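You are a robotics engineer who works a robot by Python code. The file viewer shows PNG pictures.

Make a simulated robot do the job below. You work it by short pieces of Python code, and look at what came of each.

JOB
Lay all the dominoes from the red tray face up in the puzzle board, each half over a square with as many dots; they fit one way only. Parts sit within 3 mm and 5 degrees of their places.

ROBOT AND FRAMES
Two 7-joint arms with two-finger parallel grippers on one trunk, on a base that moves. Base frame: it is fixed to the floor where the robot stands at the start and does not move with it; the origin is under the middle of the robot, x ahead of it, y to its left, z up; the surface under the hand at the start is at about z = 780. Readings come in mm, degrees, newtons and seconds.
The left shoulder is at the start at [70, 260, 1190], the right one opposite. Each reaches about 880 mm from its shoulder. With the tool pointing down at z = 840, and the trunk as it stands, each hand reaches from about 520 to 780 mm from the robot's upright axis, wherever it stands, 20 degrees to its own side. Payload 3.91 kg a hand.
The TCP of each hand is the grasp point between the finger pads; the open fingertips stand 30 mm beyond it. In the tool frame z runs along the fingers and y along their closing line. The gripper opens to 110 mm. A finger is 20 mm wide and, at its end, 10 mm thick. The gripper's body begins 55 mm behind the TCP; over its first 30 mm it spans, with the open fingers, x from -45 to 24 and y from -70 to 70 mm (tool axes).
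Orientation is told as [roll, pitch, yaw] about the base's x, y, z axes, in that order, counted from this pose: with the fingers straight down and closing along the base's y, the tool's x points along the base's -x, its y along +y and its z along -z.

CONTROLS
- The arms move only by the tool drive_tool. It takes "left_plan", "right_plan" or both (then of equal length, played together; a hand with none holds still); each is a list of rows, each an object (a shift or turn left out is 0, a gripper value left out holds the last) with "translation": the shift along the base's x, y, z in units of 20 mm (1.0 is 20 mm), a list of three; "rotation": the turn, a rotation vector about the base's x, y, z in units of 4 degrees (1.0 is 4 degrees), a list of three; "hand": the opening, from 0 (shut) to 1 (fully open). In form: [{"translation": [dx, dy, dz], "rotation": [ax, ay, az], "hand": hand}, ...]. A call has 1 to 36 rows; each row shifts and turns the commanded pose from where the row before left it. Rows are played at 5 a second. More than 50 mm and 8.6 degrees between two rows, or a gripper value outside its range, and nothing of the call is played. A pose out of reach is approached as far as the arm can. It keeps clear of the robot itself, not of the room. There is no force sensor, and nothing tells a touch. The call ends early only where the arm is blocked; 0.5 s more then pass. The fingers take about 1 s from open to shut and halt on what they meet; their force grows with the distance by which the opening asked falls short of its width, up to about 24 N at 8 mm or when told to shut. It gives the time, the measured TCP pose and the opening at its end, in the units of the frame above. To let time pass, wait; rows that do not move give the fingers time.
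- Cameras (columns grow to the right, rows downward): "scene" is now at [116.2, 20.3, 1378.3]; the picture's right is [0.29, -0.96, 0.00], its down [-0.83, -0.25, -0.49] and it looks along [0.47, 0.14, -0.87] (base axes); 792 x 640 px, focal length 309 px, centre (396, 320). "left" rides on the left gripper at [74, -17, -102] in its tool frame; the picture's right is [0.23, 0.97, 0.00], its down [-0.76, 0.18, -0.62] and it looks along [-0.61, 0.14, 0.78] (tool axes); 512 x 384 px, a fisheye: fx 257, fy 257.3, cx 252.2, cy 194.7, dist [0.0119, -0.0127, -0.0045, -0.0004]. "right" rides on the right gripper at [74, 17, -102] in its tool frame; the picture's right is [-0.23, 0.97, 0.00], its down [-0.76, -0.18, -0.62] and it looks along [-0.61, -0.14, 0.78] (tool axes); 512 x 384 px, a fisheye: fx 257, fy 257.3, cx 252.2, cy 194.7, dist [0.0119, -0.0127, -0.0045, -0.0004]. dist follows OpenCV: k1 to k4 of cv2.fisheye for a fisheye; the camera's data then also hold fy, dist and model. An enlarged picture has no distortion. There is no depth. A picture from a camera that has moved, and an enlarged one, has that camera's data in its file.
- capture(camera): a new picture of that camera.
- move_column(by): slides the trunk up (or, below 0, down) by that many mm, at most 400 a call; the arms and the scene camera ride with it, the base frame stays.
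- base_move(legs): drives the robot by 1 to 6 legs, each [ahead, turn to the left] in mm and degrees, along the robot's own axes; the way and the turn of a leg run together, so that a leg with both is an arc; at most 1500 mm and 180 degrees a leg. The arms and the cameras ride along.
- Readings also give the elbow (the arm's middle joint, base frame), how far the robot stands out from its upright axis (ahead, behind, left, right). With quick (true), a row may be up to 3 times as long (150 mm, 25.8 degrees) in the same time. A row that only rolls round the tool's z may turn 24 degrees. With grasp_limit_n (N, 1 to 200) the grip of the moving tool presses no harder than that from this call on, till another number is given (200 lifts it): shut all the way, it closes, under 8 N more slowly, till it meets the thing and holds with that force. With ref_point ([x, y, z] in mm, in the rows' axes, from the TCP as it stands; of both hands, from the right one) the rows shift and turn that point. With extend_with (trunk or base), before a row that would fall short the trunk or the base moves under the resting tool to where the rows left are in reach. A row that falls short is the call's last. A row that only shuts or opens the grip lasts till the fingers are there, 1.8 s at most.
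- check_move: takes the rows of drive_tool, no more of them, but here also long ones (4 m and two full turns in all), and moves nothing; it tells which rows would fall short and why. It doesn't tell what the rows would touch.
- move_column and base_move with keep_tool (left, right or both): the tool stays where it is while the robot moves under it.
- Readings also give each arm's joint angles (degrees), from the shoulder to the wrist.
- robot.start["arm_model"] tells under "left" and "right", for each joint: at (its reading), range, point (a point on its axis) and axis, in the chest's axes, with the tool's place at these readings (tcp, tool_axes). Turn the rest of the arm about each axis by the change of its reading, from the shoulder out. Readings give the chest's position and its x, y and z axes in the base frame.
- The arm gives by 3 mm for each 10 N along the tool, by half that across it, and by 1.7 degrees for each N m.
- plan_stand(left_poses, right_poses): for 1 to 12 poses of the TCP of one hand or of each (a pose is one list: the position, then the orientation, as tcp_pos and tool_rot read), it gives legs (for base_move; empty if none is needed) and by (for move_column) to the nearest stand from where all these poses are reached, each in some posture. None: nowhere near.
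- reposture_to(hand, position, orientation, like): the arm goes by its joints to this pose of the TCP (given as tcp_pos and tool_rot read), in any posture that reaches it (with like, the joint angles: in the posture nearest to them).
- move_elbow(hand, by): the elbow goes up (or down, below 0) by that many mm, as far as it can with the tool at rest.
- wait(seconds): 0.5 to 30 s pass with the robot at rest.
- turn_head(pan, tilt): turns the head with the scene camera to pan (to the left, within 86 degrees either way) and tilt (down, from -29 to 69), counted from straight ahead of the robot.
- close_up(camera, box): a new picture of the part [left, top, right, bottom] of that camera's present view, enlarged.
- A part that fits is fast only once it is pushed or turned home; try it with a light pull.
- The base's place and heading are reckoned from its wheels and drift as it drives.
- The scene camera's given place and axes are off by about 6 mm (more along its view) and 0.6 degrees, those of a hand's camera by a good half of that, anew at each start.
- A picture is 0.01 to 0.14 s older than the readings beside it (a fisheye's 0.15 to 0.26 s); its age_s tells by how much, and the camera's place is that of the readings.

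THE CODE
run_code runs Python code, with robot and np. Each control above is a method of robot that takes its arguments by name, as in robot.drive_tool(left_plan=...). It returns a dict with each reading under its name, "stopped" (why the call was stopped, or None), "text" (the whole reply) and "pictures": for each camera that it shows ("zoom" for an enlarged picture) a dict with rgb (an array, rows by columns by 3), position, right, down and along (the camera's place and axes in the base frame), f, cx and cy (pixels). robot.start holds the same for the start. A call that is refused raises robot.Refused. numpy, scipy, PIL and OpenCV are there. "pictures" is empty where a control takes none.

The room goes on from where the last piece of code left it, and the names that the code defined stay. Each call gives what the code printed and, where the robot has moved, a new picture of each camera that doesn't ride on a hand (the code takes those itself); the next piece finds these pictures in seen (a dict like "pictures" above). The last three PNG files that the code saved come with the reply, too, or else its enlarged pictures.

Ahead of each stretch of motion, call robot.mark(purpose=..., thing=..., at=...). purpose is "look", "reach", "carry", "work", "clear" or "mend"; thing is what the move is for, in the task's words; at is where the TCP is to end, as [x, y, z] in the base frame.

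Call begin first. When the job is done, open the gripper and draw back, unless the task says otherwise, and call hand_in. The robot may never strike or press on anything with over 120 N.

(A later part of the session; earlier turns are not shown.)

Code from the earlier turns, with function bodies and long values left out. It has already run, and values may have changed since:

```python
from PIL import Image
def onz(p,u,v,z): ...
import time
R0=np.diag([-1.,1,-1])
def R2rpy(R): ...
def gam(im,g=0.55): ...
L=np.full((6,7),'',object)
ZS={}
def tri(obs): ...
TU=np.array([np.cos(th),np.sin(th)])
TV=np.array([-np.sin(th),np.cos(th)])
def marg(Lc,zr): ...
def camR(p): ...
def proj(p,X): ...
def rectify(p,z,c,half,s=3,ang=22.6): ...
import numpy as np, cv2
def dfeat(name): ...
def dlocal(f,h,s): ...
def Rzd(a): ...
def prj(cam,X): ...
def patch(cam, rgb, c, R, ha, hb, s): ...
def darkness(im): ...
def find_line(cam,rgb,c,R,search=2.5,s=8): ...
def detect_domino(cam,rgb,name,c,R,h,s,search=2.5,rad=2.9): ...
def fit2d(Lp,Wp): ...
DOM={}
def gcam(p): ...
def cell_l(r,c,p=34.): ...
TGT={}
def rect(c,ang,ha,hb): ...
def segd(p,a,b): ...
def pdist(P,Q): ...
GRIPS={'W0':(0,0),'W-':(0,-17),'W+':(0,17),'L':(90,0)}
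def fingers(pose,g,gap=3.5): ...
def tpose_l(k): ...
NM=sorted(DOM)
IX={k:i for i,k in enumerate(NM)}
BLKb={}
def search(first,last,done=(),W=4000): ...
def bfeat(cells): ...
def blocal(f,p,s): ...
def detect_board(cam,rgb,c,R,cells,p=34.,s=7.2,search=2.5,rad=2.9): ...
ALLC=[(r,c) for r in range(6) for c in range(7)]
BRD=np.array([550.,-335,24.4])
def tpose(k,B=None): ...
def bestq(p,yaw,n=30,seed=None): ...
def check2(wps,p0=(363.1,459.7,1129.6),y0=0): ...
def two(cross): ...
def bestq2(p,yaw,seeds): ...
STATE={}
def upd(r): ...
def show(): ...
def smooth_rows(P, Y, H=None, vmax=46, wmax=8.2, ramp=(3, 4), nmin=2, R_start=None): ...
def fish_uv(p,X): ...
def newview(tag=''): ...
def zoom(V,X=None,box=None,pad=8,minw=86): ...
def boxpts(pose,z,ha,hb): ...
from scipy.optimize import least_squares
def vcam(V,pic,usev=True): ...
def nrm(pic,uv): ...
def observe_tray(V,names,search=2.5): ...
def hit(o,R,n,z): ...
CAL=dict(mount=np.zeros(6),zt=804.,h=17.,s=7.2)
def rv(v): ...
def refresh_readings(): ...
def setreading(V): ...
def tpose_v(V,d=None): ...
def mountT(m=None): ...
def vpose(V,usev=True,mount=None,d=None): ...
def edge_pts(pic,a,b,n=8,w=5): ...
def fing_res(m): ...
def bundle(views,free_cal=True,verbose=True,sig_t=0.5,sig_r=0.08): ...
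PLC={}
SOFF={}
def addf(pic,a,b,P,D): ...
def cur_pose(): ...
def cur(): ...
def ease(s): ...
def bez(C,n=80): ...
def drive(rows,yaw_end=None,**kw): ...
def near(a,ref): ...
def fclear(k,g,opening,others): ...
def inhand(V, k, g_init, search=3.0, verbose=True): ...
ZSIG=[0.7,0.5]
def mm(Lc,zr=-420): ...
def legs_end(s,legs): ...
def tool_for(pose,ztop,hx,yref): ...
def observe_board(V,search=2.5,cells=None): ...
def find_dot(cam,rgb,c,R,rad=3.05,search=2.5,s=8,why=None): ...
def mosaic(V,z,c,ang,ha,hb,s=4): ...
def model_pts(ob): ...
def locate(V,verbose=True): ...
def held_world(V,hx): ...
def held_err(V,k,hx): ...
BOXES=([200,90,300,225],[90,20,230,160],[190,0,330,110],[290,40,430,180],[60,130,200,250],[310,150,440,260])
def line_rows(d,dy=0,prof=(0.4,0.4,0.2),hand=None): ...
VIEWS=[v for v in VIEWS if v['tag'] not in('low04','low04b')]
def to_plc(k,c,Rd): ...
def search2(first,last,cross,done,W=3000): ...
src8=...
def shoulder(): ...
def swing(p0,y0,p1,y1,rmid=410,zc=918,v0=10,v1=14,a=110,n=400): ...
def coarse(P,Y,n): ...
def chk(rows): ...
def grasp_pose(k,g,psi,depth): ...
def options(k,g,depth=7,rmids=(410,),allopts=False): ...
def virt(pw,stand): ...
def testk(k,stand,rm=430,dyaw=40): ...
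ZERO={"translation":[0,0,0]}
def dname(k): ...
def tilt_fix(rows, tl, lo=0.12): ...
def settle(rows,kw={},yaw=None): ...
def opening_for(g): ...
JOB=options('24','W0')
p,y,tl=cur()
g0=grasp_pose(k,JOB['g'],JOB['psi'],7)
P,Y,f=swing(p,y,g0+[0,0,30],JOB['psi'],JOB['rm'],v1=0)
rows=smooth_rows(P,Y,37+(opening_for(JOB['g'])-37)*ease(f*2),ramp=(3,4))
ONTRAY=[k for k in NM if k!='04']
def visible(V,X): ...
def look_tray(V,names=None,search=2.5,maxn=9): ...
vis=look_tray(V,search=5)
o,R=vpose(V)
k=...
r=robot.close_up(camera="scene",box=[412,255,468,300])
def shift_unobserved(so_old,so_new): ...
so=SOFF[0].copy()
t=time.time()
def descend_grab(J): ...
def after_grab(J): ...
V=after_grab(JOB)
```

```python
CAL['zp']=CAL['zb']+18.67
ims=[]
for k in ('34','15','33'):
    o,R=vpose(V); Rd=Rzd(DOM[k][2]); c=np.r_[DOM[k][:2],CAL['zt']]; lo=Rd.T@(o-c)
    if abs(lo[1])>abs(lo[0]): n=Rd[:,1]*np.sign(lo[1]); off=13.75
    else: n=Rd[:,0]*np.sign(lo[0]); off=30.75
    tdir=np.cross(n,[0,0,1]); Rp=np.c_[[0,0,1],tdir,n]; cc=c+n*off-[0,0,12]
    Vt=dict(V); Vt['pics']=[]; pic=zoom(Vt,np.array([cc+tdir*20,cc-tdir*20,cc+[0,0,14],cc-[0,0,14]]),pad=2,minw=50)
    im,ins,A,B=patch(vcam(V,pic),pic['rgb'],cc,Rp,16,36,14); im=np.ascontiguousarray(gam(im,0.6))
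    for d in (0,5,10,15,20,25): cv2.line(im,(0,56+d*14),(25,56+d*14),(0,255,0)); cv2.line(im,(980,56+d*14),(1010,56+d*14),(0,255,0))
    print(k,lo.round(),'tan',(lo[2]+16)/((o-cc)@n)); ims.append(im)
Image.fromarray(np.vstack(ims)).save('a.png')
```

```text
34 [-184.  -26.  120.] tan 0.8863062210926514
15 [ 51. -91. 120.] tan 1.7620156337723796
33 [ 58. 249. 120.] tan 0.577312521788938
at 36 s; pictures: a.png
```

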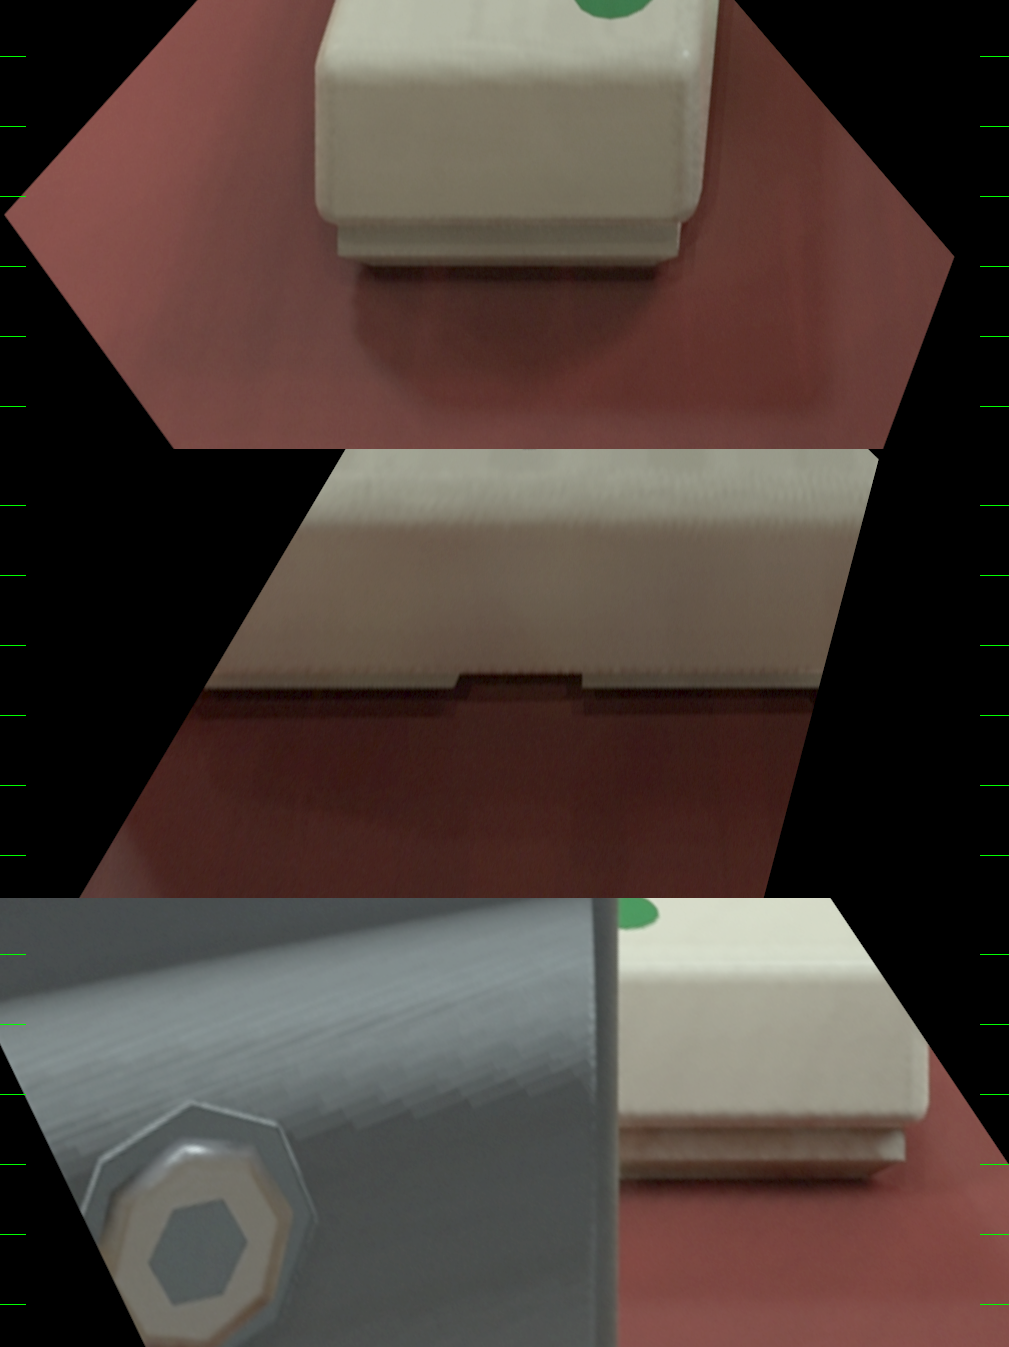

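```python
src9=r'''
def jpose(J):
    T=tpose(J['k']).copy(); T[2]+=J['sym']; return T
def observe_placed(V,names=None,search=2.0):
    names=list(PLC) if names is None else names
    V['obs']=[o for o in V['obs'] if o[0]!='P' or o[1] not in names]; Rb=Rzd(BRD[2])
    for k in names:
        best={}; c=np.r_[BRD[:2],CAL['zp']]+Rb@np.r_[PLC[k][:2],0]
        for pic in V['pics']:
            cam=vcam(V,pic); uv,d=prj(cam,c)
            if d[0]<0 or np.abs(uv-256).max()>400: continue
            o,info=detect_domino(cam,pic['rgb'],k,c,Rb@Rzd(PLC[k][2]),CAL['h'],CAL['s'],search=search)
            for f,uv,X in o:
                if f not in best or pic['f']>best[f][0]: best[f]=(pic['f'],nrm(pic,uv))
        for f,(ff,n) in best.items(): V['obs'].append(('P',k,f,n/np.linalg.norm(n)))
def drop_outliers(V,th=0.5):
    o,R=vpose(V); X=model_pts(V['obs']); N=np.array([x[3] for x in V['obs']])@R.T; e=np.linalg.norm(np.cross(X-o,N),axis=1)
    bad=[(x[0],x[1],round(float(ee),1)) for x,ee in zip(V['obs'],e) if ee>th]
    V['obs']=[x for x,ee in zip(V['obs'],e) if ee<=th]
    if bad: print('  outliers',bad[:8],len(bad))
def look_board(tag,k,search=3.0):
    V=newview(tag+k)
    for b in BOXES: zoom(V,box=b)
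    cells=[c for c in ALLC if L[c] not in PLC and L[c]!=k]
    observe_board(V,search=search,cells=cells); observe_placed(V,search=search)
    if locate(V,verbose=False):
        observe_board(V,search=1.2,cells=cells); observe_placed(V,search=1.2); locate(V,verbose=False); drop_outliers(V); locate(V)
    return V
def run_rows(rows,yaw,tail=3):
    # rows beyond 36 are not allowed in one call
    assert len(rows)<=36,len(rows)
    c=chk(rows)
    if c!='ok': print('CHECK',c); raise RuntimeError('path falls short')
    nz=min(tail,36-len(rows)); r=drive(rows+[dict(ZERO) for _ in range(nz)],yaw)
    if tail and nz<2: upd(robot.wait(seconds=0.5))
    if r.get('stopped'): raise RuntimeError('stopped')
    return r
def carry(J,hover=20):
    k=J['k']; p,y,tl=cur(); hx=J['hx']; tgt,psi=tool_for(jpose(J),CAL['zp']+hover,hx,J['py'])
    P,Y,f=swing(p,y,tgt,psi,J['rm'],v0=16,v1=4); rows=smooth_rows(P,Y,ramp=(3,4))
    robot.mark(purpose="carry",thing=dname(k),at=[float(x) for x in tgt-[0,0,hover]])
    run_rows(rows,psi); show(); return check_hover(J)
def check_hover(J,tag='hov'):
    k=J['k']; V=look_board(tag,k); ZSIG[:]=[0.2,0.3]; hx=inhand(V,k,J['hx'][:4])
    if hx is None: raise RuntimeError('domino not seen in hand')
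    J['hx']=hx; J['err']=held_err(V,k,hx); return V
def set_down(J,above=-0.3):
    k=J['k']; d,dy,e=J['err']; p,y,tl=cur(); dz=CAL['zp']+above-d[2]
    if np.hypot(*d[:2])>4.5 or abs(dy)>3: raise RuntimeError('large error at hover')
    rows=line_rows([d[0]*0.7,d[1]*0.7,dz*0.2],dy*0.7,prof=(1,))+line_rows([d[0]*0.3,d[1]*0.3,dz*0.3],dy*0.3,prof=(1,))+line_rows([0,0,dz*0.5],prof=(0.5,0.35,0.15))
    drive(rows+[dict(ZERO) for _ in range(3)],y+dy); show()
    V=look_board('set',k); ZSIG[:]=[0.3,0.5]; hx=inhand(V,k,J['hx'][:4]); J['err2']=held_err(V,k,hx); J['hx2']=hx
    return V
def release(J,extra=9):
    k=J['k']; V=VIEWS[-1]; c,Rd=held_world(V,J['hx2']); PLC[k]=to_plc(k,c,Rd)
    robot.mark(purpose="clear",thing=dname(k),at=STATE['left_tcp_pos'])
    w=(27.5 if GRIPS[J['g']][0]==0 else 61.5)+extra; J['w']=w
    drive([{"hand":w/110}]); print('released',k,STATE['left_opening'],(PLC[k]-tpose_l(k)).round(2))
def shot(V,name='a.png'): Image.fromarray(gam(np.hstack([cv2.resize(V['full']['rgb'],(683,512)),V['pics'][0]['rgb']]),0.75)).save(name)
'''
open('mot2.py','w').write(src9); exec(src9)
V=carry(JOB); shot(V)
```

```text
t 41.8 tcp [510.3, -269.8, 851.2] [0.2, 0.0, 115.3] open 27.2 q [85.6, 11.5, -112.5, 97.0, -67.1, -7.0, -34.4] base [67.9, -72.4, -35.6] [69.3, -70.7, 1251.1]
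locate hov24 48 d [ 0.38 -1.78  0.29 -0.   -0.07 -0.07] sd 0.05 res 0.3
inhand 24 8 / 8 [ 0.56  0.09 22.76  0.23  0.06  0.1 ] sd [0.1  0.03 0.16 0.07 0.24 0.16] res 0.5
held: along -3.72 across -1.65 yaw 0.06 | top z 829.10 roll 0.19 pitch 0.14
at 42 s; pictures: scene, a.png
```

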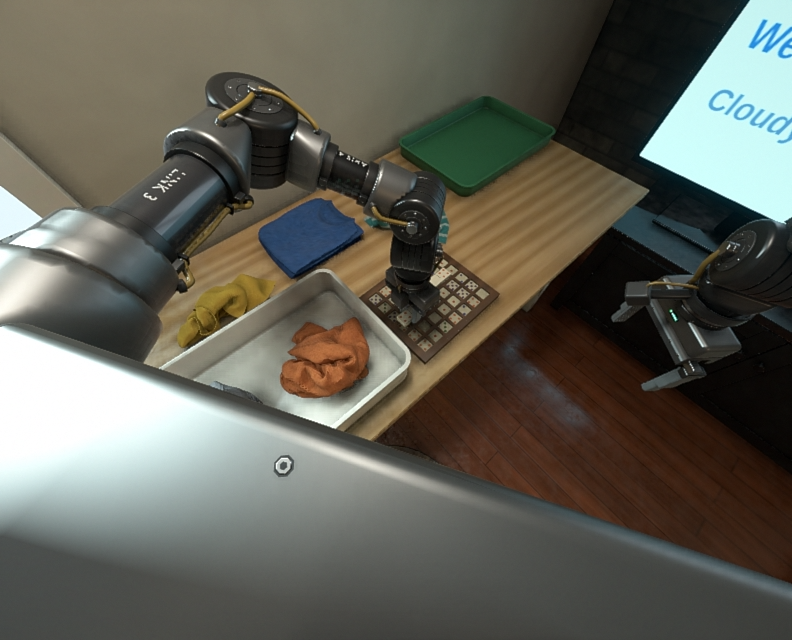

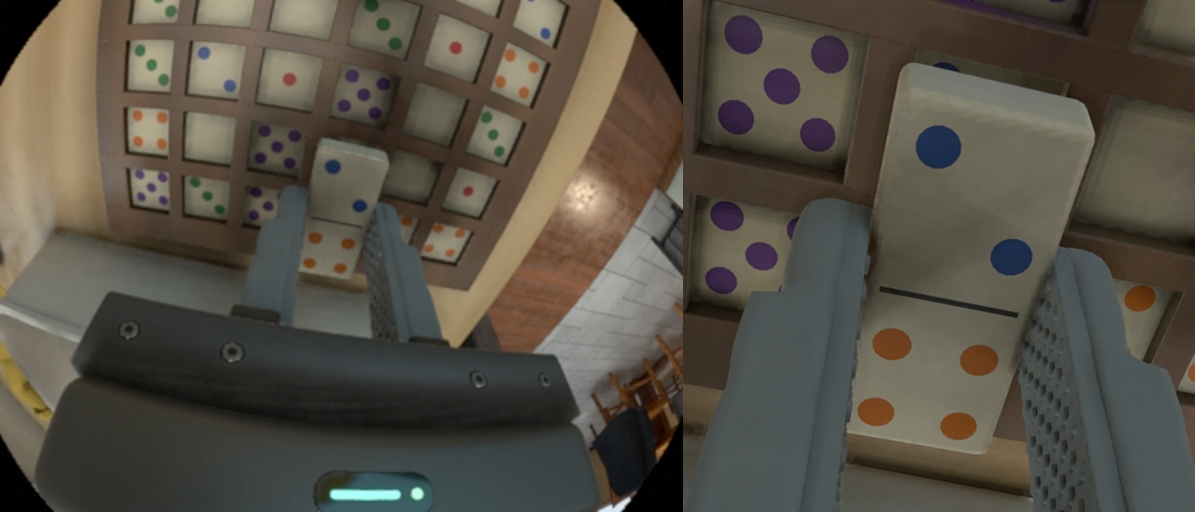

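```python
def refine_scene(pic,search=6):
    cam=gcam(pic); cam['o']=cam['o']+SCN[:3]; cam['R']=rv(SCN[3:])@cam['R']
    for rep in range(2):
        o,info=detect_board(cam,pic['rgb'],np.r_[BRD[:2],CAL['zb']],Rzd(BRD[2]),[c for c in ALLC if L[c] not in PLC],p=CAL['pitch'],s=CAL['sb'],search=search if rep==0 else 2)
        X=np.array([np.r_[BRD[:2],CAL['zb']]+Rzd(BRD[2])@blocal(x[0],CAL['pitch'],CAL['sb']) for x in o]); U=np.array([x[1] for x in o]); c0=gcam(pic)
        def mk(x): c=dict(c0); c['o']=c0['o']+x[:3]; c['R']=rv(x[3:])@c0['R']; return c
        sol=least_squares(lambda x:np.r_[(prj(mk(x),X)[0]-U).ravel()/0.3,x[:3]/8,x[3:]/0.8],SCN,loss='cauchy'); cam=mk(sol.x)
    print('scene',len(o),sol.x.round(2),np.median(np.abs(sol.fun)).round(2)); return cam,sol.x
SCN=np.array([6.,-1,-6,0,0,0])
cam,SCN=refine_scene(ZS['b2'],search=4.5)
pz=robot.close_up(camera="scene",box=[280,255,430,435])['pictures']['zoom']; Image.fromarray(pz['rgb']).save('a.png')
Vt=dict(V); Vt['pics']=[]; ph=zoom(Vt,box=[0,150,130,290]); Image.fromarray(gam(ph['rgb'],0.8)).resize((1024,1024),Image.BICUBIC).save('b.png'); print(ph['f'],ph['cx'],ph['cy'])
```

```text
scene 99 [ 0.84 -8.42 -4.83  0.18  0.07  0.96] 0.08
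445.1 741.1 176.6
at 42 s; pictures: a.png, b.png
```

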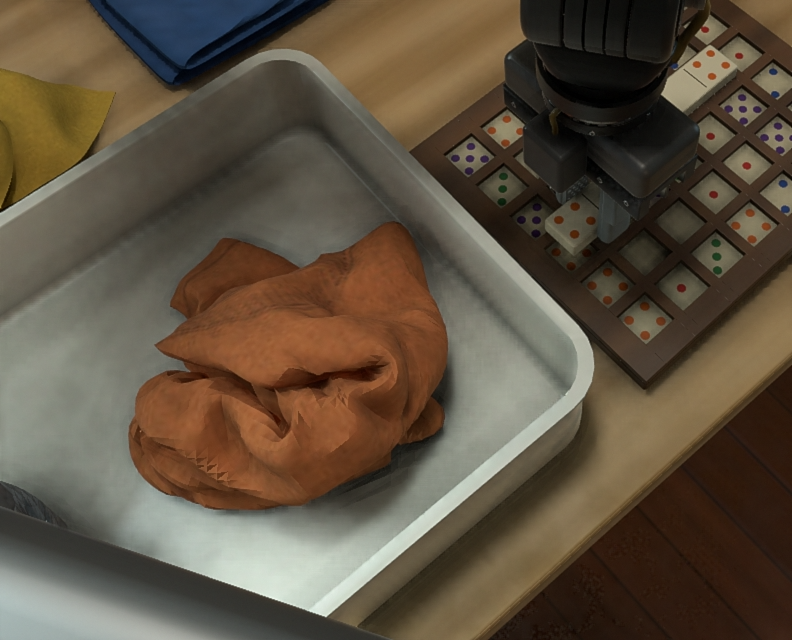

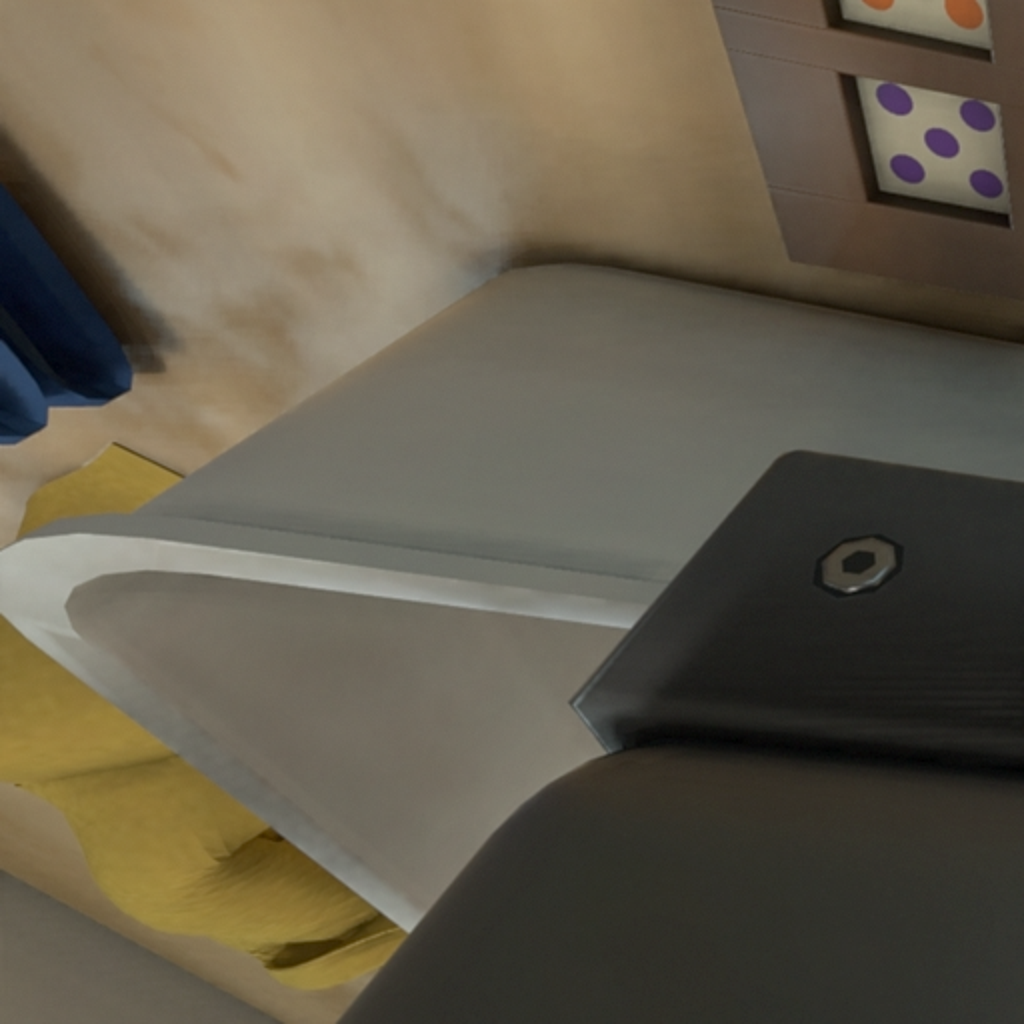

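```python
def scam(pic): c=gcam(pic); c['o']=c['o']+SCN[:3]; c['R']=rv(SCN[3:])@c['R']; return c
def hitc(cam,u,v,z): return hit(cam['o'],cam['R'],[(u-cam['cx'])/cam['f'],(v-cam['cy'])/cam['f'],1],z)[0]
def toB(p): return (Rzd(BRD[2]).T@(p-np.r_[BRD[:2],0]))
for z in (840,850,860,870,880):
    print(z,[toB(hitc(scam(pz),u,v,z)).round(0)[:2] for u,v in ((335,77),(578,325))],[toB(hitc(vcam(V,ph),u/2,v/2,z)).round(0)[:2] for u,v in ((200,543),(640,604))])
print(toB(vpose(V)[0]))
```

```text
840 [array([171., 144.]), array([-73., 152.])] [array([206., 189.]), array([133., 192.])]
850 [array([164., 147.]), array([-76., 155.])] [array([187., 172.]), array([121., 175.])]
860 [array([157., 151.]), array([-79., 158.])] [array([169., 156.]), array([109., 158.])]
870 [array([150., 154.]), array([-82., 162.])] [array([150., 139.]), array([ 98., 141.])]
880 [array([142., 158.]), array([-85., 165.])] [array([132., 122.]), array([ 86., 125.])]
[  3.32224729   6.71804935 949.48022669]
at 42 s; pictures: none, as the robot has not moved
```

```python
def toT(p): return np.array([p[:2]@TU,p[:2]@TV])
print('right',[toT(hitc(scam(pz),u,v,863)).round() for u,v in ((335,77),(578,325))],'far',[toT(hitc(scam(pz),u,v,863)).round() for u,v in ((250,57),(5,208))],'near',[toT(hitc(scam(pz),u,v,863)).round() for u,v in ((575,405),(330,612))])
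print('left',[toT(onz(ZS['t0'],u,v,868)).round() for u,v in ((678,160),(651,540))], toT(hit(*vpose(VIEWS[0]),nrm(ZS['l2'],(80,470)),863)[0]))
for v in VIEWS:
    if v['tag']=='pre24':
        K=np.array([[257,0,252.2],[0,257.3,194.7],[0,0,1]]); n=cv2.fisheye.undistortPoints(np.array([[[400,262],[430,241],[500,232]]],float),K,np.array(v['full']['dist']))[0]
        print([toT(x).round() for x in hit(*vpose(v),np.c_[n,np.ones(3)],863)])
V=set_down(JOB); shot(V)
```

```text
right [array([ 534., -368.]), array([ 299., -372.])] far [array([ 583., -335.]), array([ 582., -159.])] near [array([ 264., -339.]), array([ 261., -174.])]
left [array([537., 145.]), array([295., 143.])] [542.15984998 163.66088102]
[array([561., 140.]), array([581., 124.]), array([582.,  32.])]
t 43.5 tcp [506.4, -266.5, 833.2] [0.1, 0.0, 115.3] open 27.2 q [83.9, 10.9, -114.6, 95.7, -64.8, -8.3, -35.0] base [67.9, -72.5, -35.6] [69.5, -70.8, 1254.6]
locate set24 45 d [ 0.21 -1.56  0.71  0.04 -0.03 -0.09] sd 0.03 res 0.3
inhand 24 8 / 8 [ 0.53  0.09 22.8   0.24  0.06  0.1 ] sd [0.12 0.04 0.21 0.07 0.24 0.19] res 0.4
held: along 0.43 across 0.60 yaw 0.11 | top z 810.87 roll 0.15 pitch 0.07
at 44 s; pictures: scene, a.png
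```

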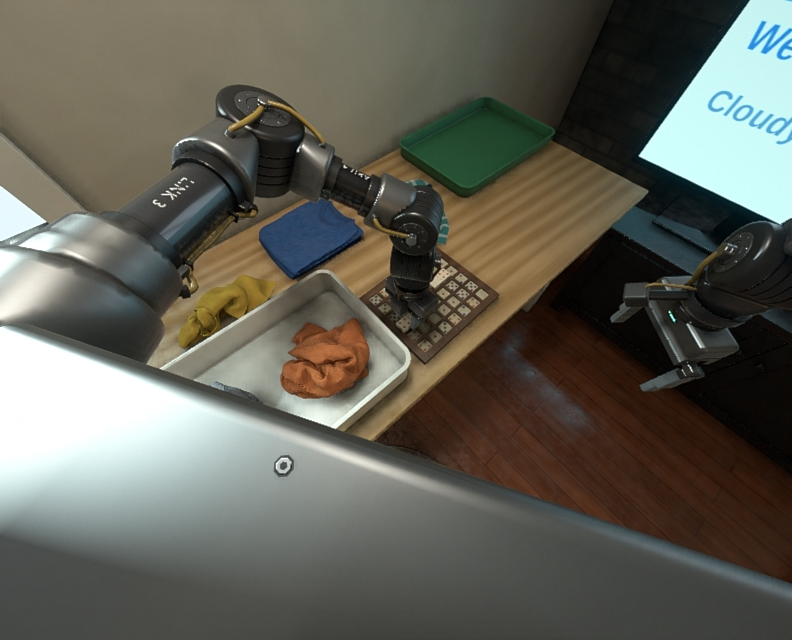

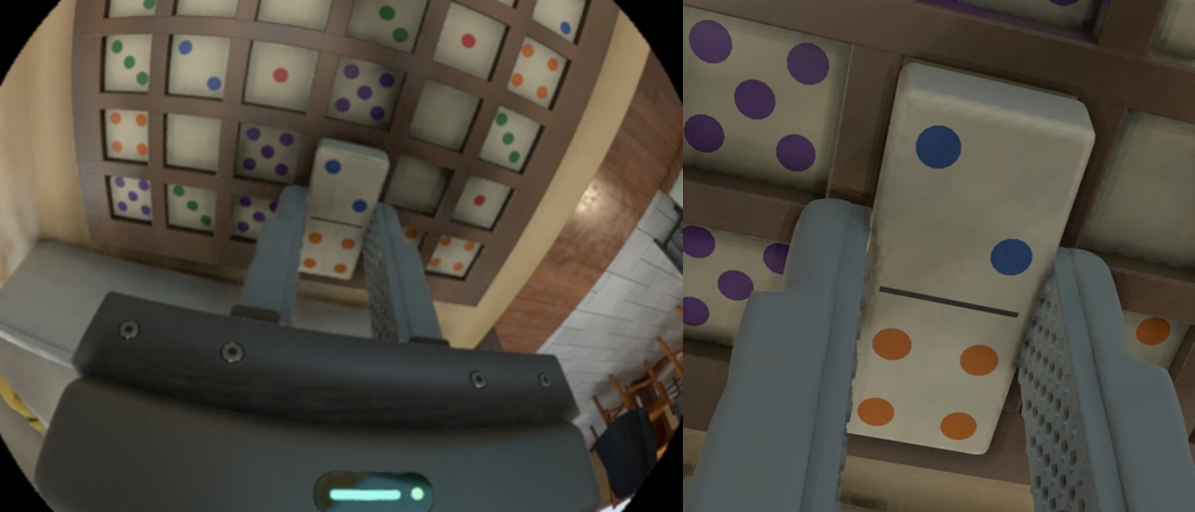

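```python
src10=r'''
TUB=np.array([[255,590],[-376,165]]); TUBZ=863.
def tub_clear(P,Y,halfy,halfx,below):
    # least height above the rim of the hand's lowest part while it is within 10 mm of the tub
    worst=99
    for p,y in zip(P,Y):
        C=rect(p,y,halfx,halfy); uv=np.c_[C@TU,C@TV]
        if uv[:,0].max()>TUB[0,0]-10 and uv[:,0].min()<TUB[0,1]+10 and uv[:,1].max()>TUB[1,0]-10 and uv[:,1].min()<TUB[1,1]+10: worst=min(worst,p[2]-below-TUBZ)
    return worst
def safe_swing(p0,y0,p1,y1,rm,v0,v1,half0,half1,below,halfx):
    zc=ZC[0]; vs=[v0,v1]
    for it in range(30):
        P,Y,f=swing(p0,y0,p1,y1,rm,zc=zc,v0=vs[0],v1=vs[1],a=100); n=len(P)//2
        c=[tub_clear(P[:n],Y[:n],half0,halfx,below),tub_clear(P[n:],Y[n:],half1,halfx,below)]; done=True
        for i,pp in ((0,p0),(1,p1)):
            if c[i]<20 and pp[2]+vs[i]<zc-12: vs[i]+=5; done=False
        if done: break
    print('  swing v',vs,'rim clearance',np.round(c))
    return P,Y,f
ZC=[932.]
BIAS={'reach':[],'carry':[]}
def bias(kind): return np.mean(BIAS[kind][-4:],0) if BIAS[kind] else np.zeros(3)
def reach(J,direct=True,extra=18):
    k=J['k']; p,y,tl=cur(); w0=STATE['left_opening']; w=(27.5 if GRIPS[J['g']][0]==0 else 61.5)+extra
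    g0=grasp_pose(k,J['g'],J['psi'],J['depth']); tgt=g0 if direct else g0+[0,0,J['depth']+14]; b=bias('reach')
    P,Y,f=safe_swing(p,y,tgt-b,J['psi'],J['rm'],14,22 if direct else 4,w0/2+17,w/2+17,30,10)
    rows=smooth_rows(P,Y,w0+(w-w0)*ease((f-0.1)*2),ramp=(3,5 if direct else 4))
    robot.mark(purpose="reach",thing=dname(k),at=[float(x) for x in g0])
    if direct:
        run_rows(rows+[dict(ZERO),{"hand":0.0}],J['psi'],tail=0); show(); V=after_grab(J); e=tpose_v(V)[0]-(tgt-b)
    else:
        run_rows(rows,J['psi']); show(); V=newview('pre'+k); look_tray(V,search=4); locate(V,False); observe_tray(V,ONTRAY,search=1.5); locate(V,False); drop_outliers(V); locate(V); e=tpose_v(V)[0]-(tgt-b)
    BIAS['reach'].append(e); print('  reach error',e.round(1),'bias was',b.round(1)); return V
def carry(J,hover=20):
    k=J['k']; p,y,tl=cur(); hx=J['hx']; tgt,psi=tool_for(jpose(J),CAL['zp']+hover,hx,J['py']); b=bias('carry')
    isL=GRIPS[J['g']][0]!=0; hy=(31 if isL else 14)+17; hxx=14 if isL else 31+abs(GRIPS[J['g']][1])
    P,Y,f=safe_swing(p,y,tgt-b,psi,J['rm'],18,4,hy,hy,hx[2]+18,hxx); rows=smooth_rows(P,Y,ramp=(3,4))
    robot.mark(purpose="carry",thing=dname(k),at=[float(x) for x in tgt-[0,0,hover]])
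    run_rows(rows,psi); show(); V=check_hover(J); e=tpose_v(V)[0]-(tgt-b); BIAS['carry'].append(e); print('  carry error',e.round(1),'bias was',b.round(1)); return V
'''
open('mot3.py','w').write(src10); exec(src10)
swing.__defaults__=(410,932,10,14,100,400)
d,dy,e=JOB['err']; BIAS['carry'].append(np.array([-d[0],-d[1],d[2]-CAL['zp']-20])); BIAS['reach'].append(np.array([-1.8,1.8,0.3])); print(BIAS)
release(JOB)
print(fclear('00','L',61.5+18,ONTRAY),fclear('00','L',61.5+10,ONTRAY))
JOB=options('00','L',rmids=(410,480,350))
```

```text
{'reach': [array([-1.8,  1.8,  0.3])], 'carry': [array([ 3.0811402 , -2.65256153, -1.63580919])]}
released 24 37.3 [-0.56  0.45  0.11]
(-1, '25') (np.float64(2.897877333138607), '25')
  opt 00 L cost 292 yaw -245 -> -157 -> -245 sym 0 r 410 ok
at 44 s; pictures: scene
```

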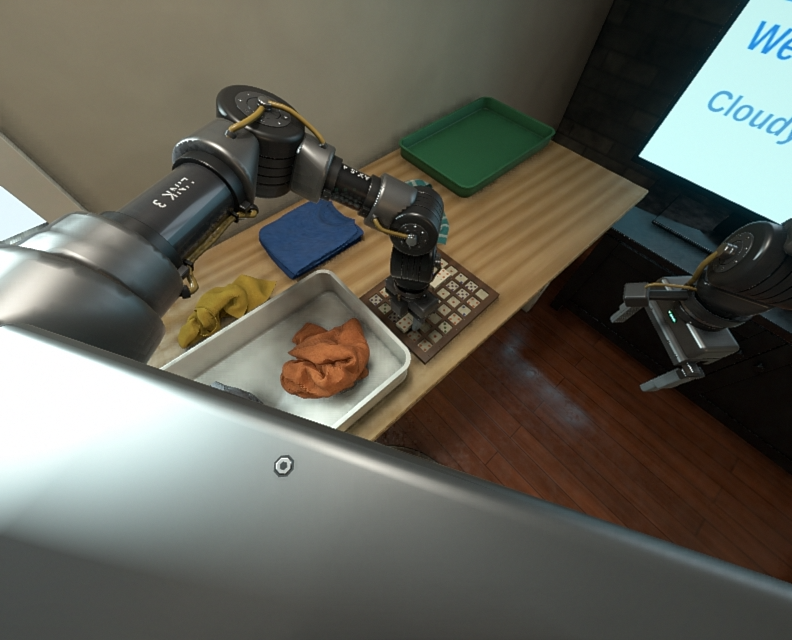

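```python
print(TGT['00'],fclear('00','W-',27.5+18,ONTRAY),bin(BLKb['00','W-']),[k for k in NM if BLKb['00','W-']>>IX[k]&1])
JOB=options('00','W-',rmids=(410,480,350))
if fclear('00','W-',27.5+18,ONTRAY)[0]>5:
    V=reach(JOB); shot(V)
```

```text
((1, 3), (2, 3)) (np.float64(1.4464866737328133), '35') 0b100000000100 ['02', '22']
  opt 00 W- cost 316 yaw -245 -> -247 -> -335 sym 0 r 410 left hand would fall short: row 17 (row 17: joint 3, 7 at its end ; short by 25.0 mm and 0.0 degrees
  opt 00 W- cost 316 yaw -245 -> -247 -> -335 sym 0 r 480 left hand would fall short: row 17 (row 17: joint 3, 7 at its end ; short by 25.0 mm and 0.0 degrees
  opt 00 W- cost 316 yaw -245 -> -247 -> -335 sym 0 r 350 left hand would fall short: row 17 (row 17: joint 3, 7 at its end ; short by 27.0 mm and 0.0 degrees
  opt 00 W- cost 377 yaw -245 -> -67 -> -155 sym 0 r 410 ok
at 44 s; pictures: scene
```

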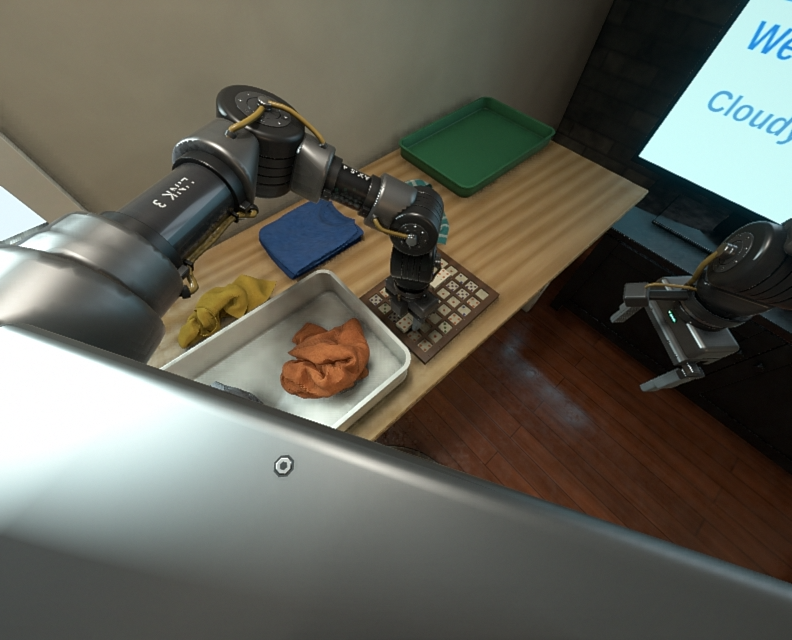

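```python
def flip_double(k):
    DOM[k][2]+=180
    for v in VIEWS: v['obs']=[(o[0],o[1],(o[2][0],-o[2][1],-o[2][2],-o[2][3]),o[3]) if (o[0]=='T' and o[1]==k) else o for o in v['obs']]
flip_double('00'); fc=fclear('00','W-',27.5+18,ONTRAY); print(fc)
JOB=options('00','W-',rmids=(410,480,350))
if fc[0]>5 and JOB:
    V=reach(JOB); shot(V)
```

```text
(np.float64(6.579199758720629), '33')
  opt 00 W- cost 281 yaw -245 -> -247 -> -155 sym 0 r 410 ok
  swing v [14, 22] rim clearance [38. 99.]
t 51.8 tcp [256.9, 560.9, 826.2] [0.1, 0.0, 112.4] open 27.3 q [76.0, 142.3, -147.7, 92.9, -23.5, 8.4, -172.3] base [67.9, -72.5, -35.6] [69.5, -70.6, 1254.5]
locate grip00 50 d [-0.99 -3.18  0.19 -0.08 -0.05  0.03] sd 0.03 res 0.8
inhand: too few features 0
  expected [-21.43   3.11  24.02] opening 27.3
  reach error [ 2.7 -1.1  1.3] bias was [-1.8  1.8  0.3]
at 52 s; pictures: scene, a.png
```

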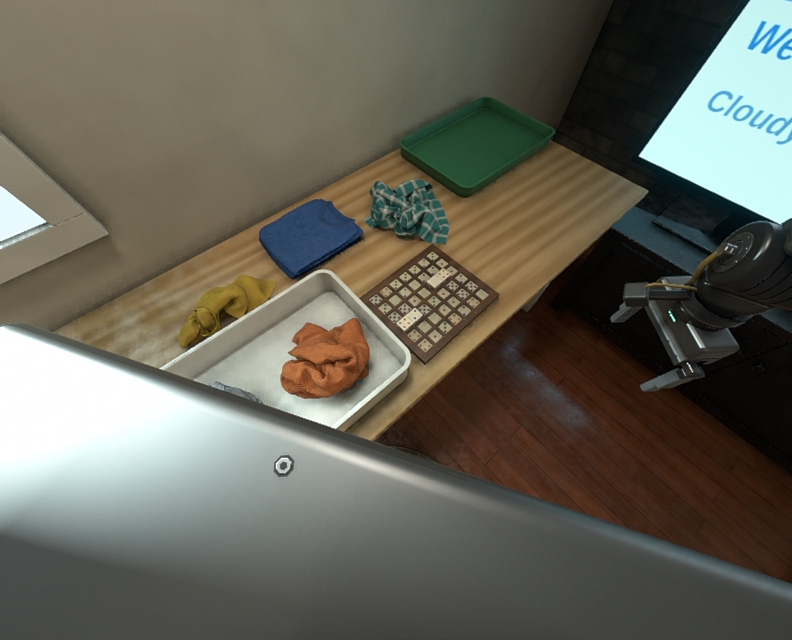

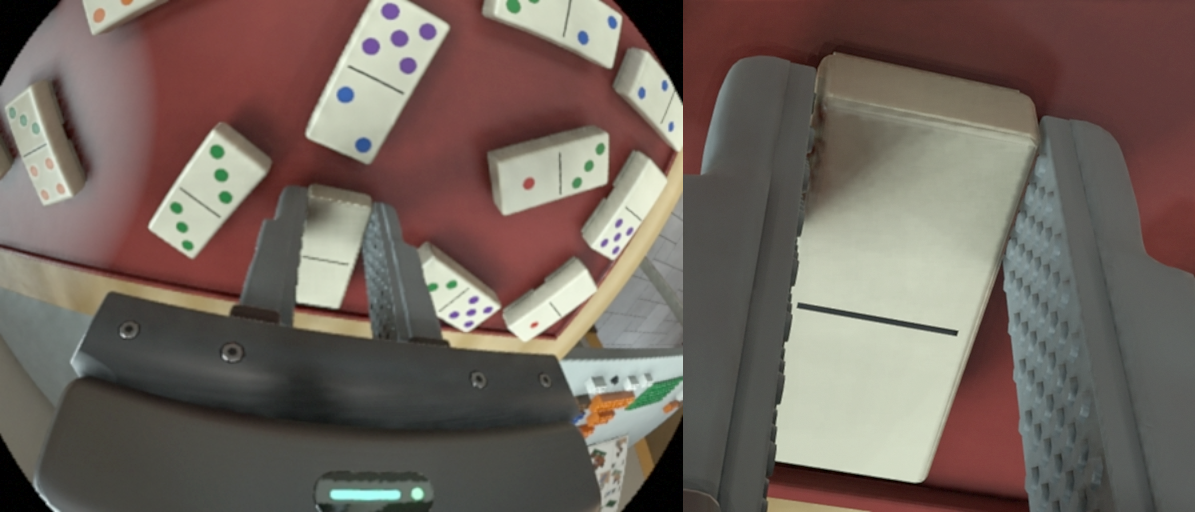

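```python
V=VIEWS[-1]
def blank_meas(V,c0,ang):
    t,Rc=mountT(); pic=V['pics'][0]; cam=dict(o=t,R=Rc,f=pic['f'],cx=pic['cx'],cy=pic['cy']); R=R0@Rzd(ang); s=10
    im,ins,A,B=patch(cam,pic['rgb'],c0,R,38,16,s); g=cv2.GaussianBlur(im.mean(2),(0,0),1.2); a=A[:,0]; b=B[0]; cols=np.where(np.abs(b)<7)[0]
    La=[];Fa=[]
    far=1 if (R.T@(t-c0))[0]<0 else -1
    for j in cols[::4]:
        m=np.abs(a)<4; dk=1-g[m,j]/np.percentile(g[m,j],70); w=np.clip(dk-0.3*dk.max(),0,None); La.append((w*a[m]).sum()/w.sum())
        m=np.abs(a*far-30.5)<4.5; gr=np.linalg.norm(np.gradient(cv2.GaussianBlur(im,(0,0),1.2)[m,j],axis=0),axis=1); w=np.clip(gr-0.6*gr.max(),0,None); Fa.append((w*a[m]).sum()/w.sum())
    bb=b[cols[::4]]; co=np.polyfit(bb,La,1); return co[1],-np.degrees(np.arctan(co[0])),np.median(Fa),im
c0=np.array([-21.4,0.08,24.02]); la,dyaw,fa,im=blank_meas(V,c0,0); print(la,dyaw,fa)
c0=c0+R0@[la,0,0]; REF00=blank_meas(V,c0,0)[:3]; print(c0,REF00)
JOB['hx']=np.r_[c0,dyaw,0,0]; print(JOB, DOM['00'])
_inhand=inhand
def inhand(V,k,g,search=3.0,verbose=True):
    if k!='00': return _inhand(V,k,g,search,verbose)
    Vt=dict(V); Vt['pics']=[]; zoom(Vt,box=[205,125,300,240]); la,dyaw,fa,im=blank_meas(Vt,c0,0)
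    print('inhand 00: line %.2f yaw %.2f far edge %.2f (at grip %.2f)'%(la,dyaw,fa,REF00[2])); return np.r_[c0+R0@[la,0,0],dyaw,0,0]
BIAS['reach'].pop()
V=carry(JOB); shot(V)
```

```text
0.01077708370706895 0.1626876773065181 29.653006031933042
[-21.41077708   0.08        24.02      ] (np.float64(0.0007320224486660095), np.float64(0.15274065070785037), np.float64(29.645003724167356))
{'k': '00', 'g': 'W-', 'psi': np.float64(-247.26071820889285), 'py': np.float64(-154.6325043355423), 'sym': 0, 'rm': 410, 'depth': 7, 'hx': array([-21.41077708,   0.08      ,  24.02      ,   0.16268768,
         0.        ,   0.        ])} [244.86112247 576.76864886 112.73928179]
  swing v [18, 4] rim clearance [27. 27.]
t 58.8 tcp [603.0, -312.0, 856.2] [-0.1, -0.2, -155.0] open 27.3 q [85.4, 8.7, -112.0, 71.1, -67.0, 3.1, 34.4] base [67.9, -72.5, -35.6] [69.5, -70.9, 1254.3]
locate hov00 59 d [ 1.12  0.08  0.7   0.02 -0.01  0.01] sd 0.05 res 2.8
inhand 00: line -0.01 yaw 0.17 far edge 30.15 (at grip 29.65)
held: along 3.49 across -4.11 yaw -0.14 | top z 833.19 roll -0.14 pitch -0.23
  carry error [-1.6 -0.5  0.7] bias was [ 3.1 -2.7 -1.6]
at 59 s; pictures: scene, a.png
```

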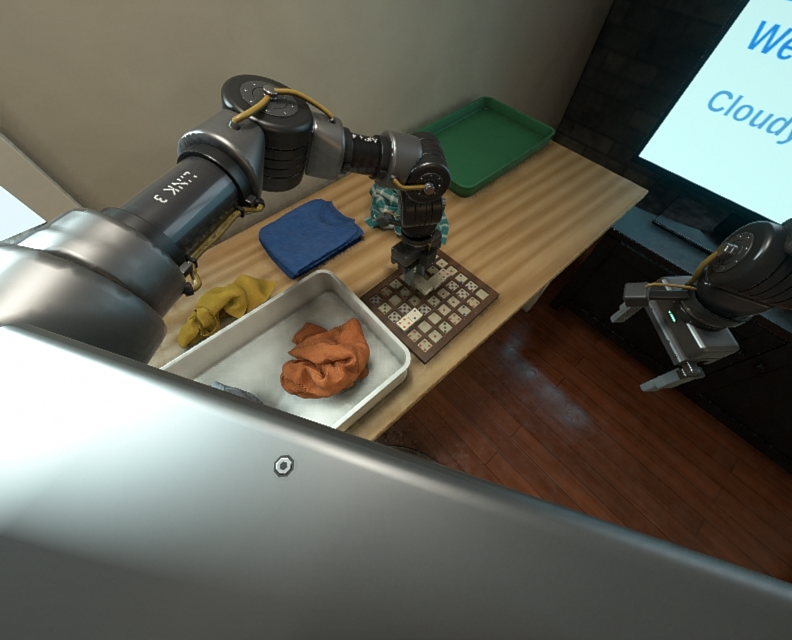

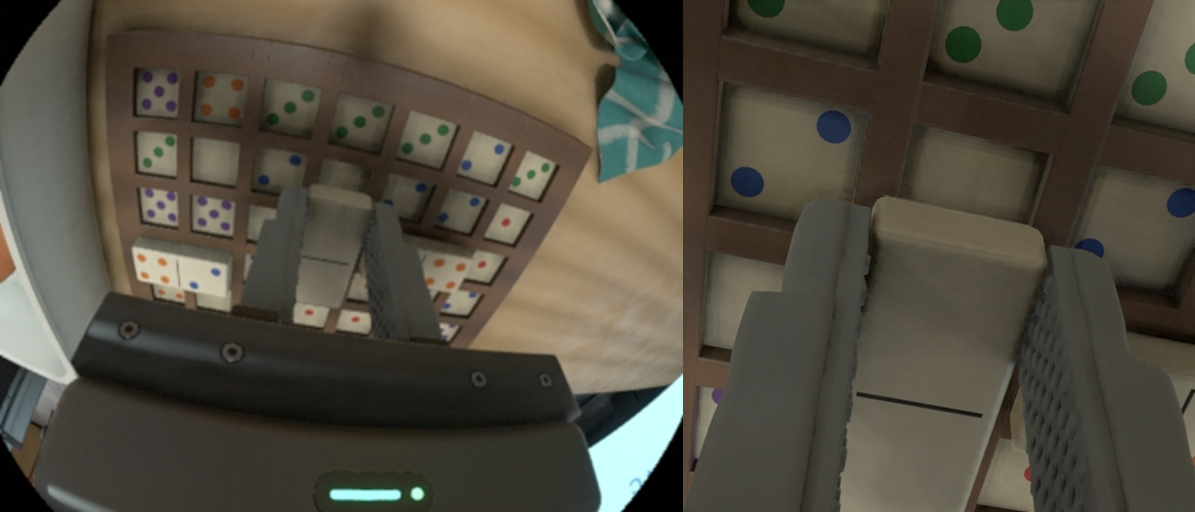

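```python
src9=src9.replace(">4.5 or",">8 or"); 
import inspect
exec(src9[src9.index('def set_down'):src9.index('def release')])
def bias(kind): return np.zeros(3)
V=set_down(JOB); shot(V)
```

```text
t 60.5 tcp [608.4, -314.3, 835.0] [-0.2, -0.1, -154.7] open 27.3 q [83.2, 7.4, -113.2, 66.5, -65.2, 3.2, 32.0] base [67.9, -72.5, -35.6] [69.6, -70.5, 1255.4]
locate set00 48 d [ 1.75 -0.66 -0.16 -0.09  0.01  0.11] sd 0.04 res 2.9
inhand 00: line -0.01 yaw 0.16 far edge 29.64 (at grip 29.65)
held: along -0.79 across 0.47 yaw 0.23 | top z 810.98 roll -0.10 pitch -0.13
at 61 s; pictures: scene, a.png
```

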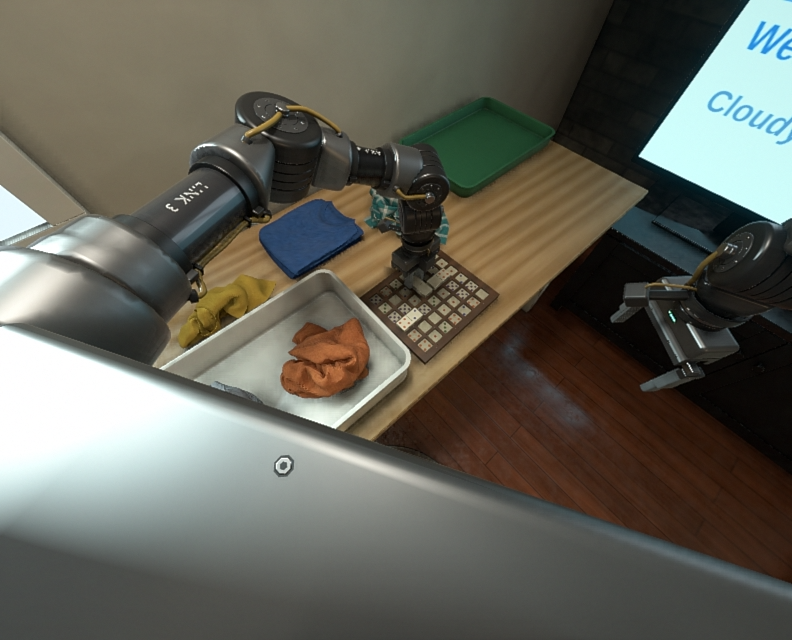

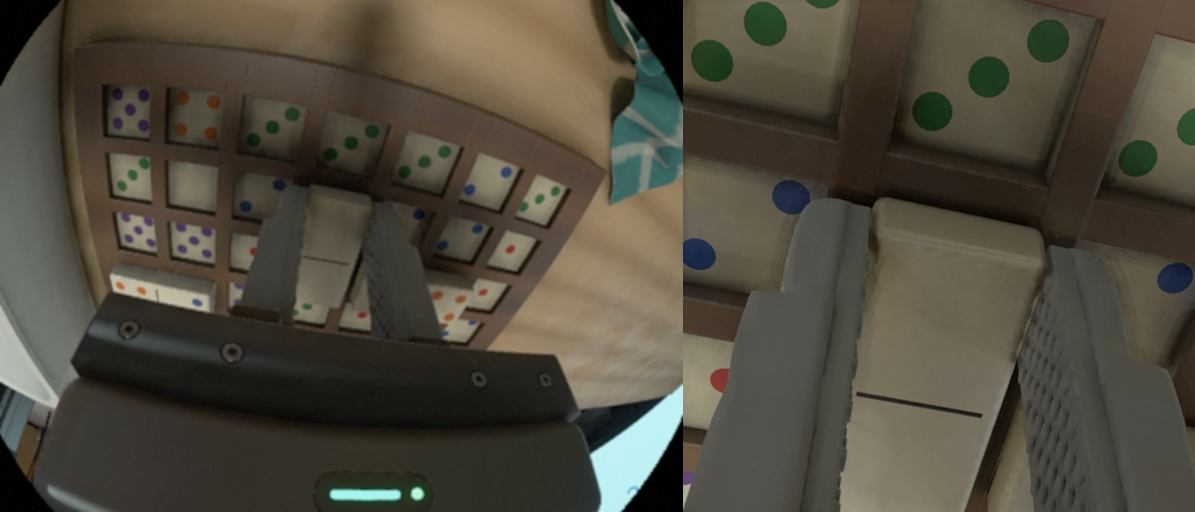

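```python
release(JOB)
src8=src8.replace("-260<psi-h<130","-185<psi-h<95"); exec(src8[src8.index('def options'):])
src9=src9.replace("d,dy,e=J['err']; p,y,tl=cur();","d,dy,e=J['err']; d=d*[0.9,0.9,1]; p,y,tl=cur();"); exec(src9[src9.index('def set_down'):src9.index('def release')])
def ba(verbose=True):
    so={s:SOFF[s].copy() for s in SOFF}; refresh_readings(); bundle([v for v in VIEWS if len(v['obs'])>=3],verbose=verbose,sig_t=1.2,sig_r=0.1)
    if 0 in so: shift_unobserved(so[0],SOFF[0])
t=time.time(); ba(); print(time.time()-t, {k:(PLC[k]-tpose_l(k)).round(2) for k in PLC})
def fetch(k,g,depth=7,force_stop=False):
    J=options(k,g,depth,rmids=(410,480,350))
    if J is None: raise RuntimeError('no path')
    w=27.5 if GRIPS[g][0]==0 else 61.5; fc=fclear(k,g,w+20,ONTRAY); print('finger room',fc)
    if fc[0]>=7 and not force_stop: V=reach(J,True,20)
    else:
        ex=max([e for e in (7,8,9,10,11,12) if fclear(k,g,w+e,ONTRAY)[0]>=e/2-0.8] or [6]); print('stop above it; extra',ex,fclear(k,g,w+ex,ONTRAY))
        reach(J,False,ex); descend_grab(J); V=after_grab(J)
    if J['hx'] is None or abs(STATE['left_opening']-w+0.7)>2.2: raise RuntimeError('grip doubtful')
    return J,V
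JOB,V=fetch('33','L'); shot(V)
```

```text
released 00 37.2 [   0.83   -0.5  -359.77]
BA it 3 rms 0.23 mount [ 1.46 -1.09  4.18 -0.3  -0.18  0.06] sd [0.23 0.27 0.42 0.03 0.03 0.13]
 zt,h,s [802.864  16.939   7.175] [0.636 0.02  0.01 ] B [ 559.24 -337.37   25.12  792.69   33.9     7.17  810.95] fing [0.15, 0.05, 0.32, -0.01, -0.08, -0.5] {0: array([-0.11, -1.07, -0.23])}
   grip24 35 [-0.16  0.53  0.73  0.02  0.02 -0.04]
   hov24 48 [ 0.41 -0.66  0.07 -0.01 -0.06 -0.07]
   set24 45 [ 0.26 -0.43  0.56  0.04 -0.02 -0.08]
   grip00 50 [-0.   -1.3   0.1  -0.07 -0.04  0.01]
   hov00 59 [ 0.29  0.38  0.45  0.01 -0.01  0.01]
   set00 48 [ 0.88 -0.41 -0.32 -0.08  0.    0.12]
1.9225976467132568 {'04': array([ 0.32, -0.51,  0.13]), '24': array([-0.55,  0.38,  0.09]), '00': array([   0.83,   -0.5 , -359.77])}
  opt 33 L cost 260 yaw -155 -> -189 -> -155 sym 0 r 410 ok
finger room (np.float64(4.017631258175761), '25')
stop above it; extra 12 (np.float64(5.680030410927595), '25')
  swing v [14, 4] rim clearance [39. 99.]
t 67.8 tcp [311.0, 584.8, 848.1] [0.2, 0.0, 170.9] open 73.9 q [78.7, 142.0, -133.8, 88.1, -39.5, 10.5, -116.1] base [67.9, -72.5, -35.6] [69.4, -71.1, 1249.4]
locate pre33 68 d [0.58 0.59 0.44 0.07 0.03 0.08] sd 0.06 res 1.0
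  reach error [1.  1.1 1.3] bias was [0. 0. 0.]
t 70.0 tcp [308.9, 584.0, 824.5] [0.3, 0.0, 170.9] open 61.0 q [82.2, 141.1, -137.3, 85.6, -38.4, 9.7, -117.0] base [67.9, -72.5, -35.6] [69.4, -70.9, 1249.4]
locate grip33 54 d [ 0.85 -0.03  0.78 -0.    0.01  0.06] sd 0.06 res 1.3
inhand 33 8 / 8 [ 5.2000e-01  1.8000e-01  2.2100e+01 -2.6989e+02 -0.0000e+00  6.0000e-02] sd [0.07 0.03 0.11 0.11 0.26 0.14] res 0.4
  expected [ 0.46 -0.11 22.1 ] opening 61.0
at 70 s; pictures: scene, a.png
```

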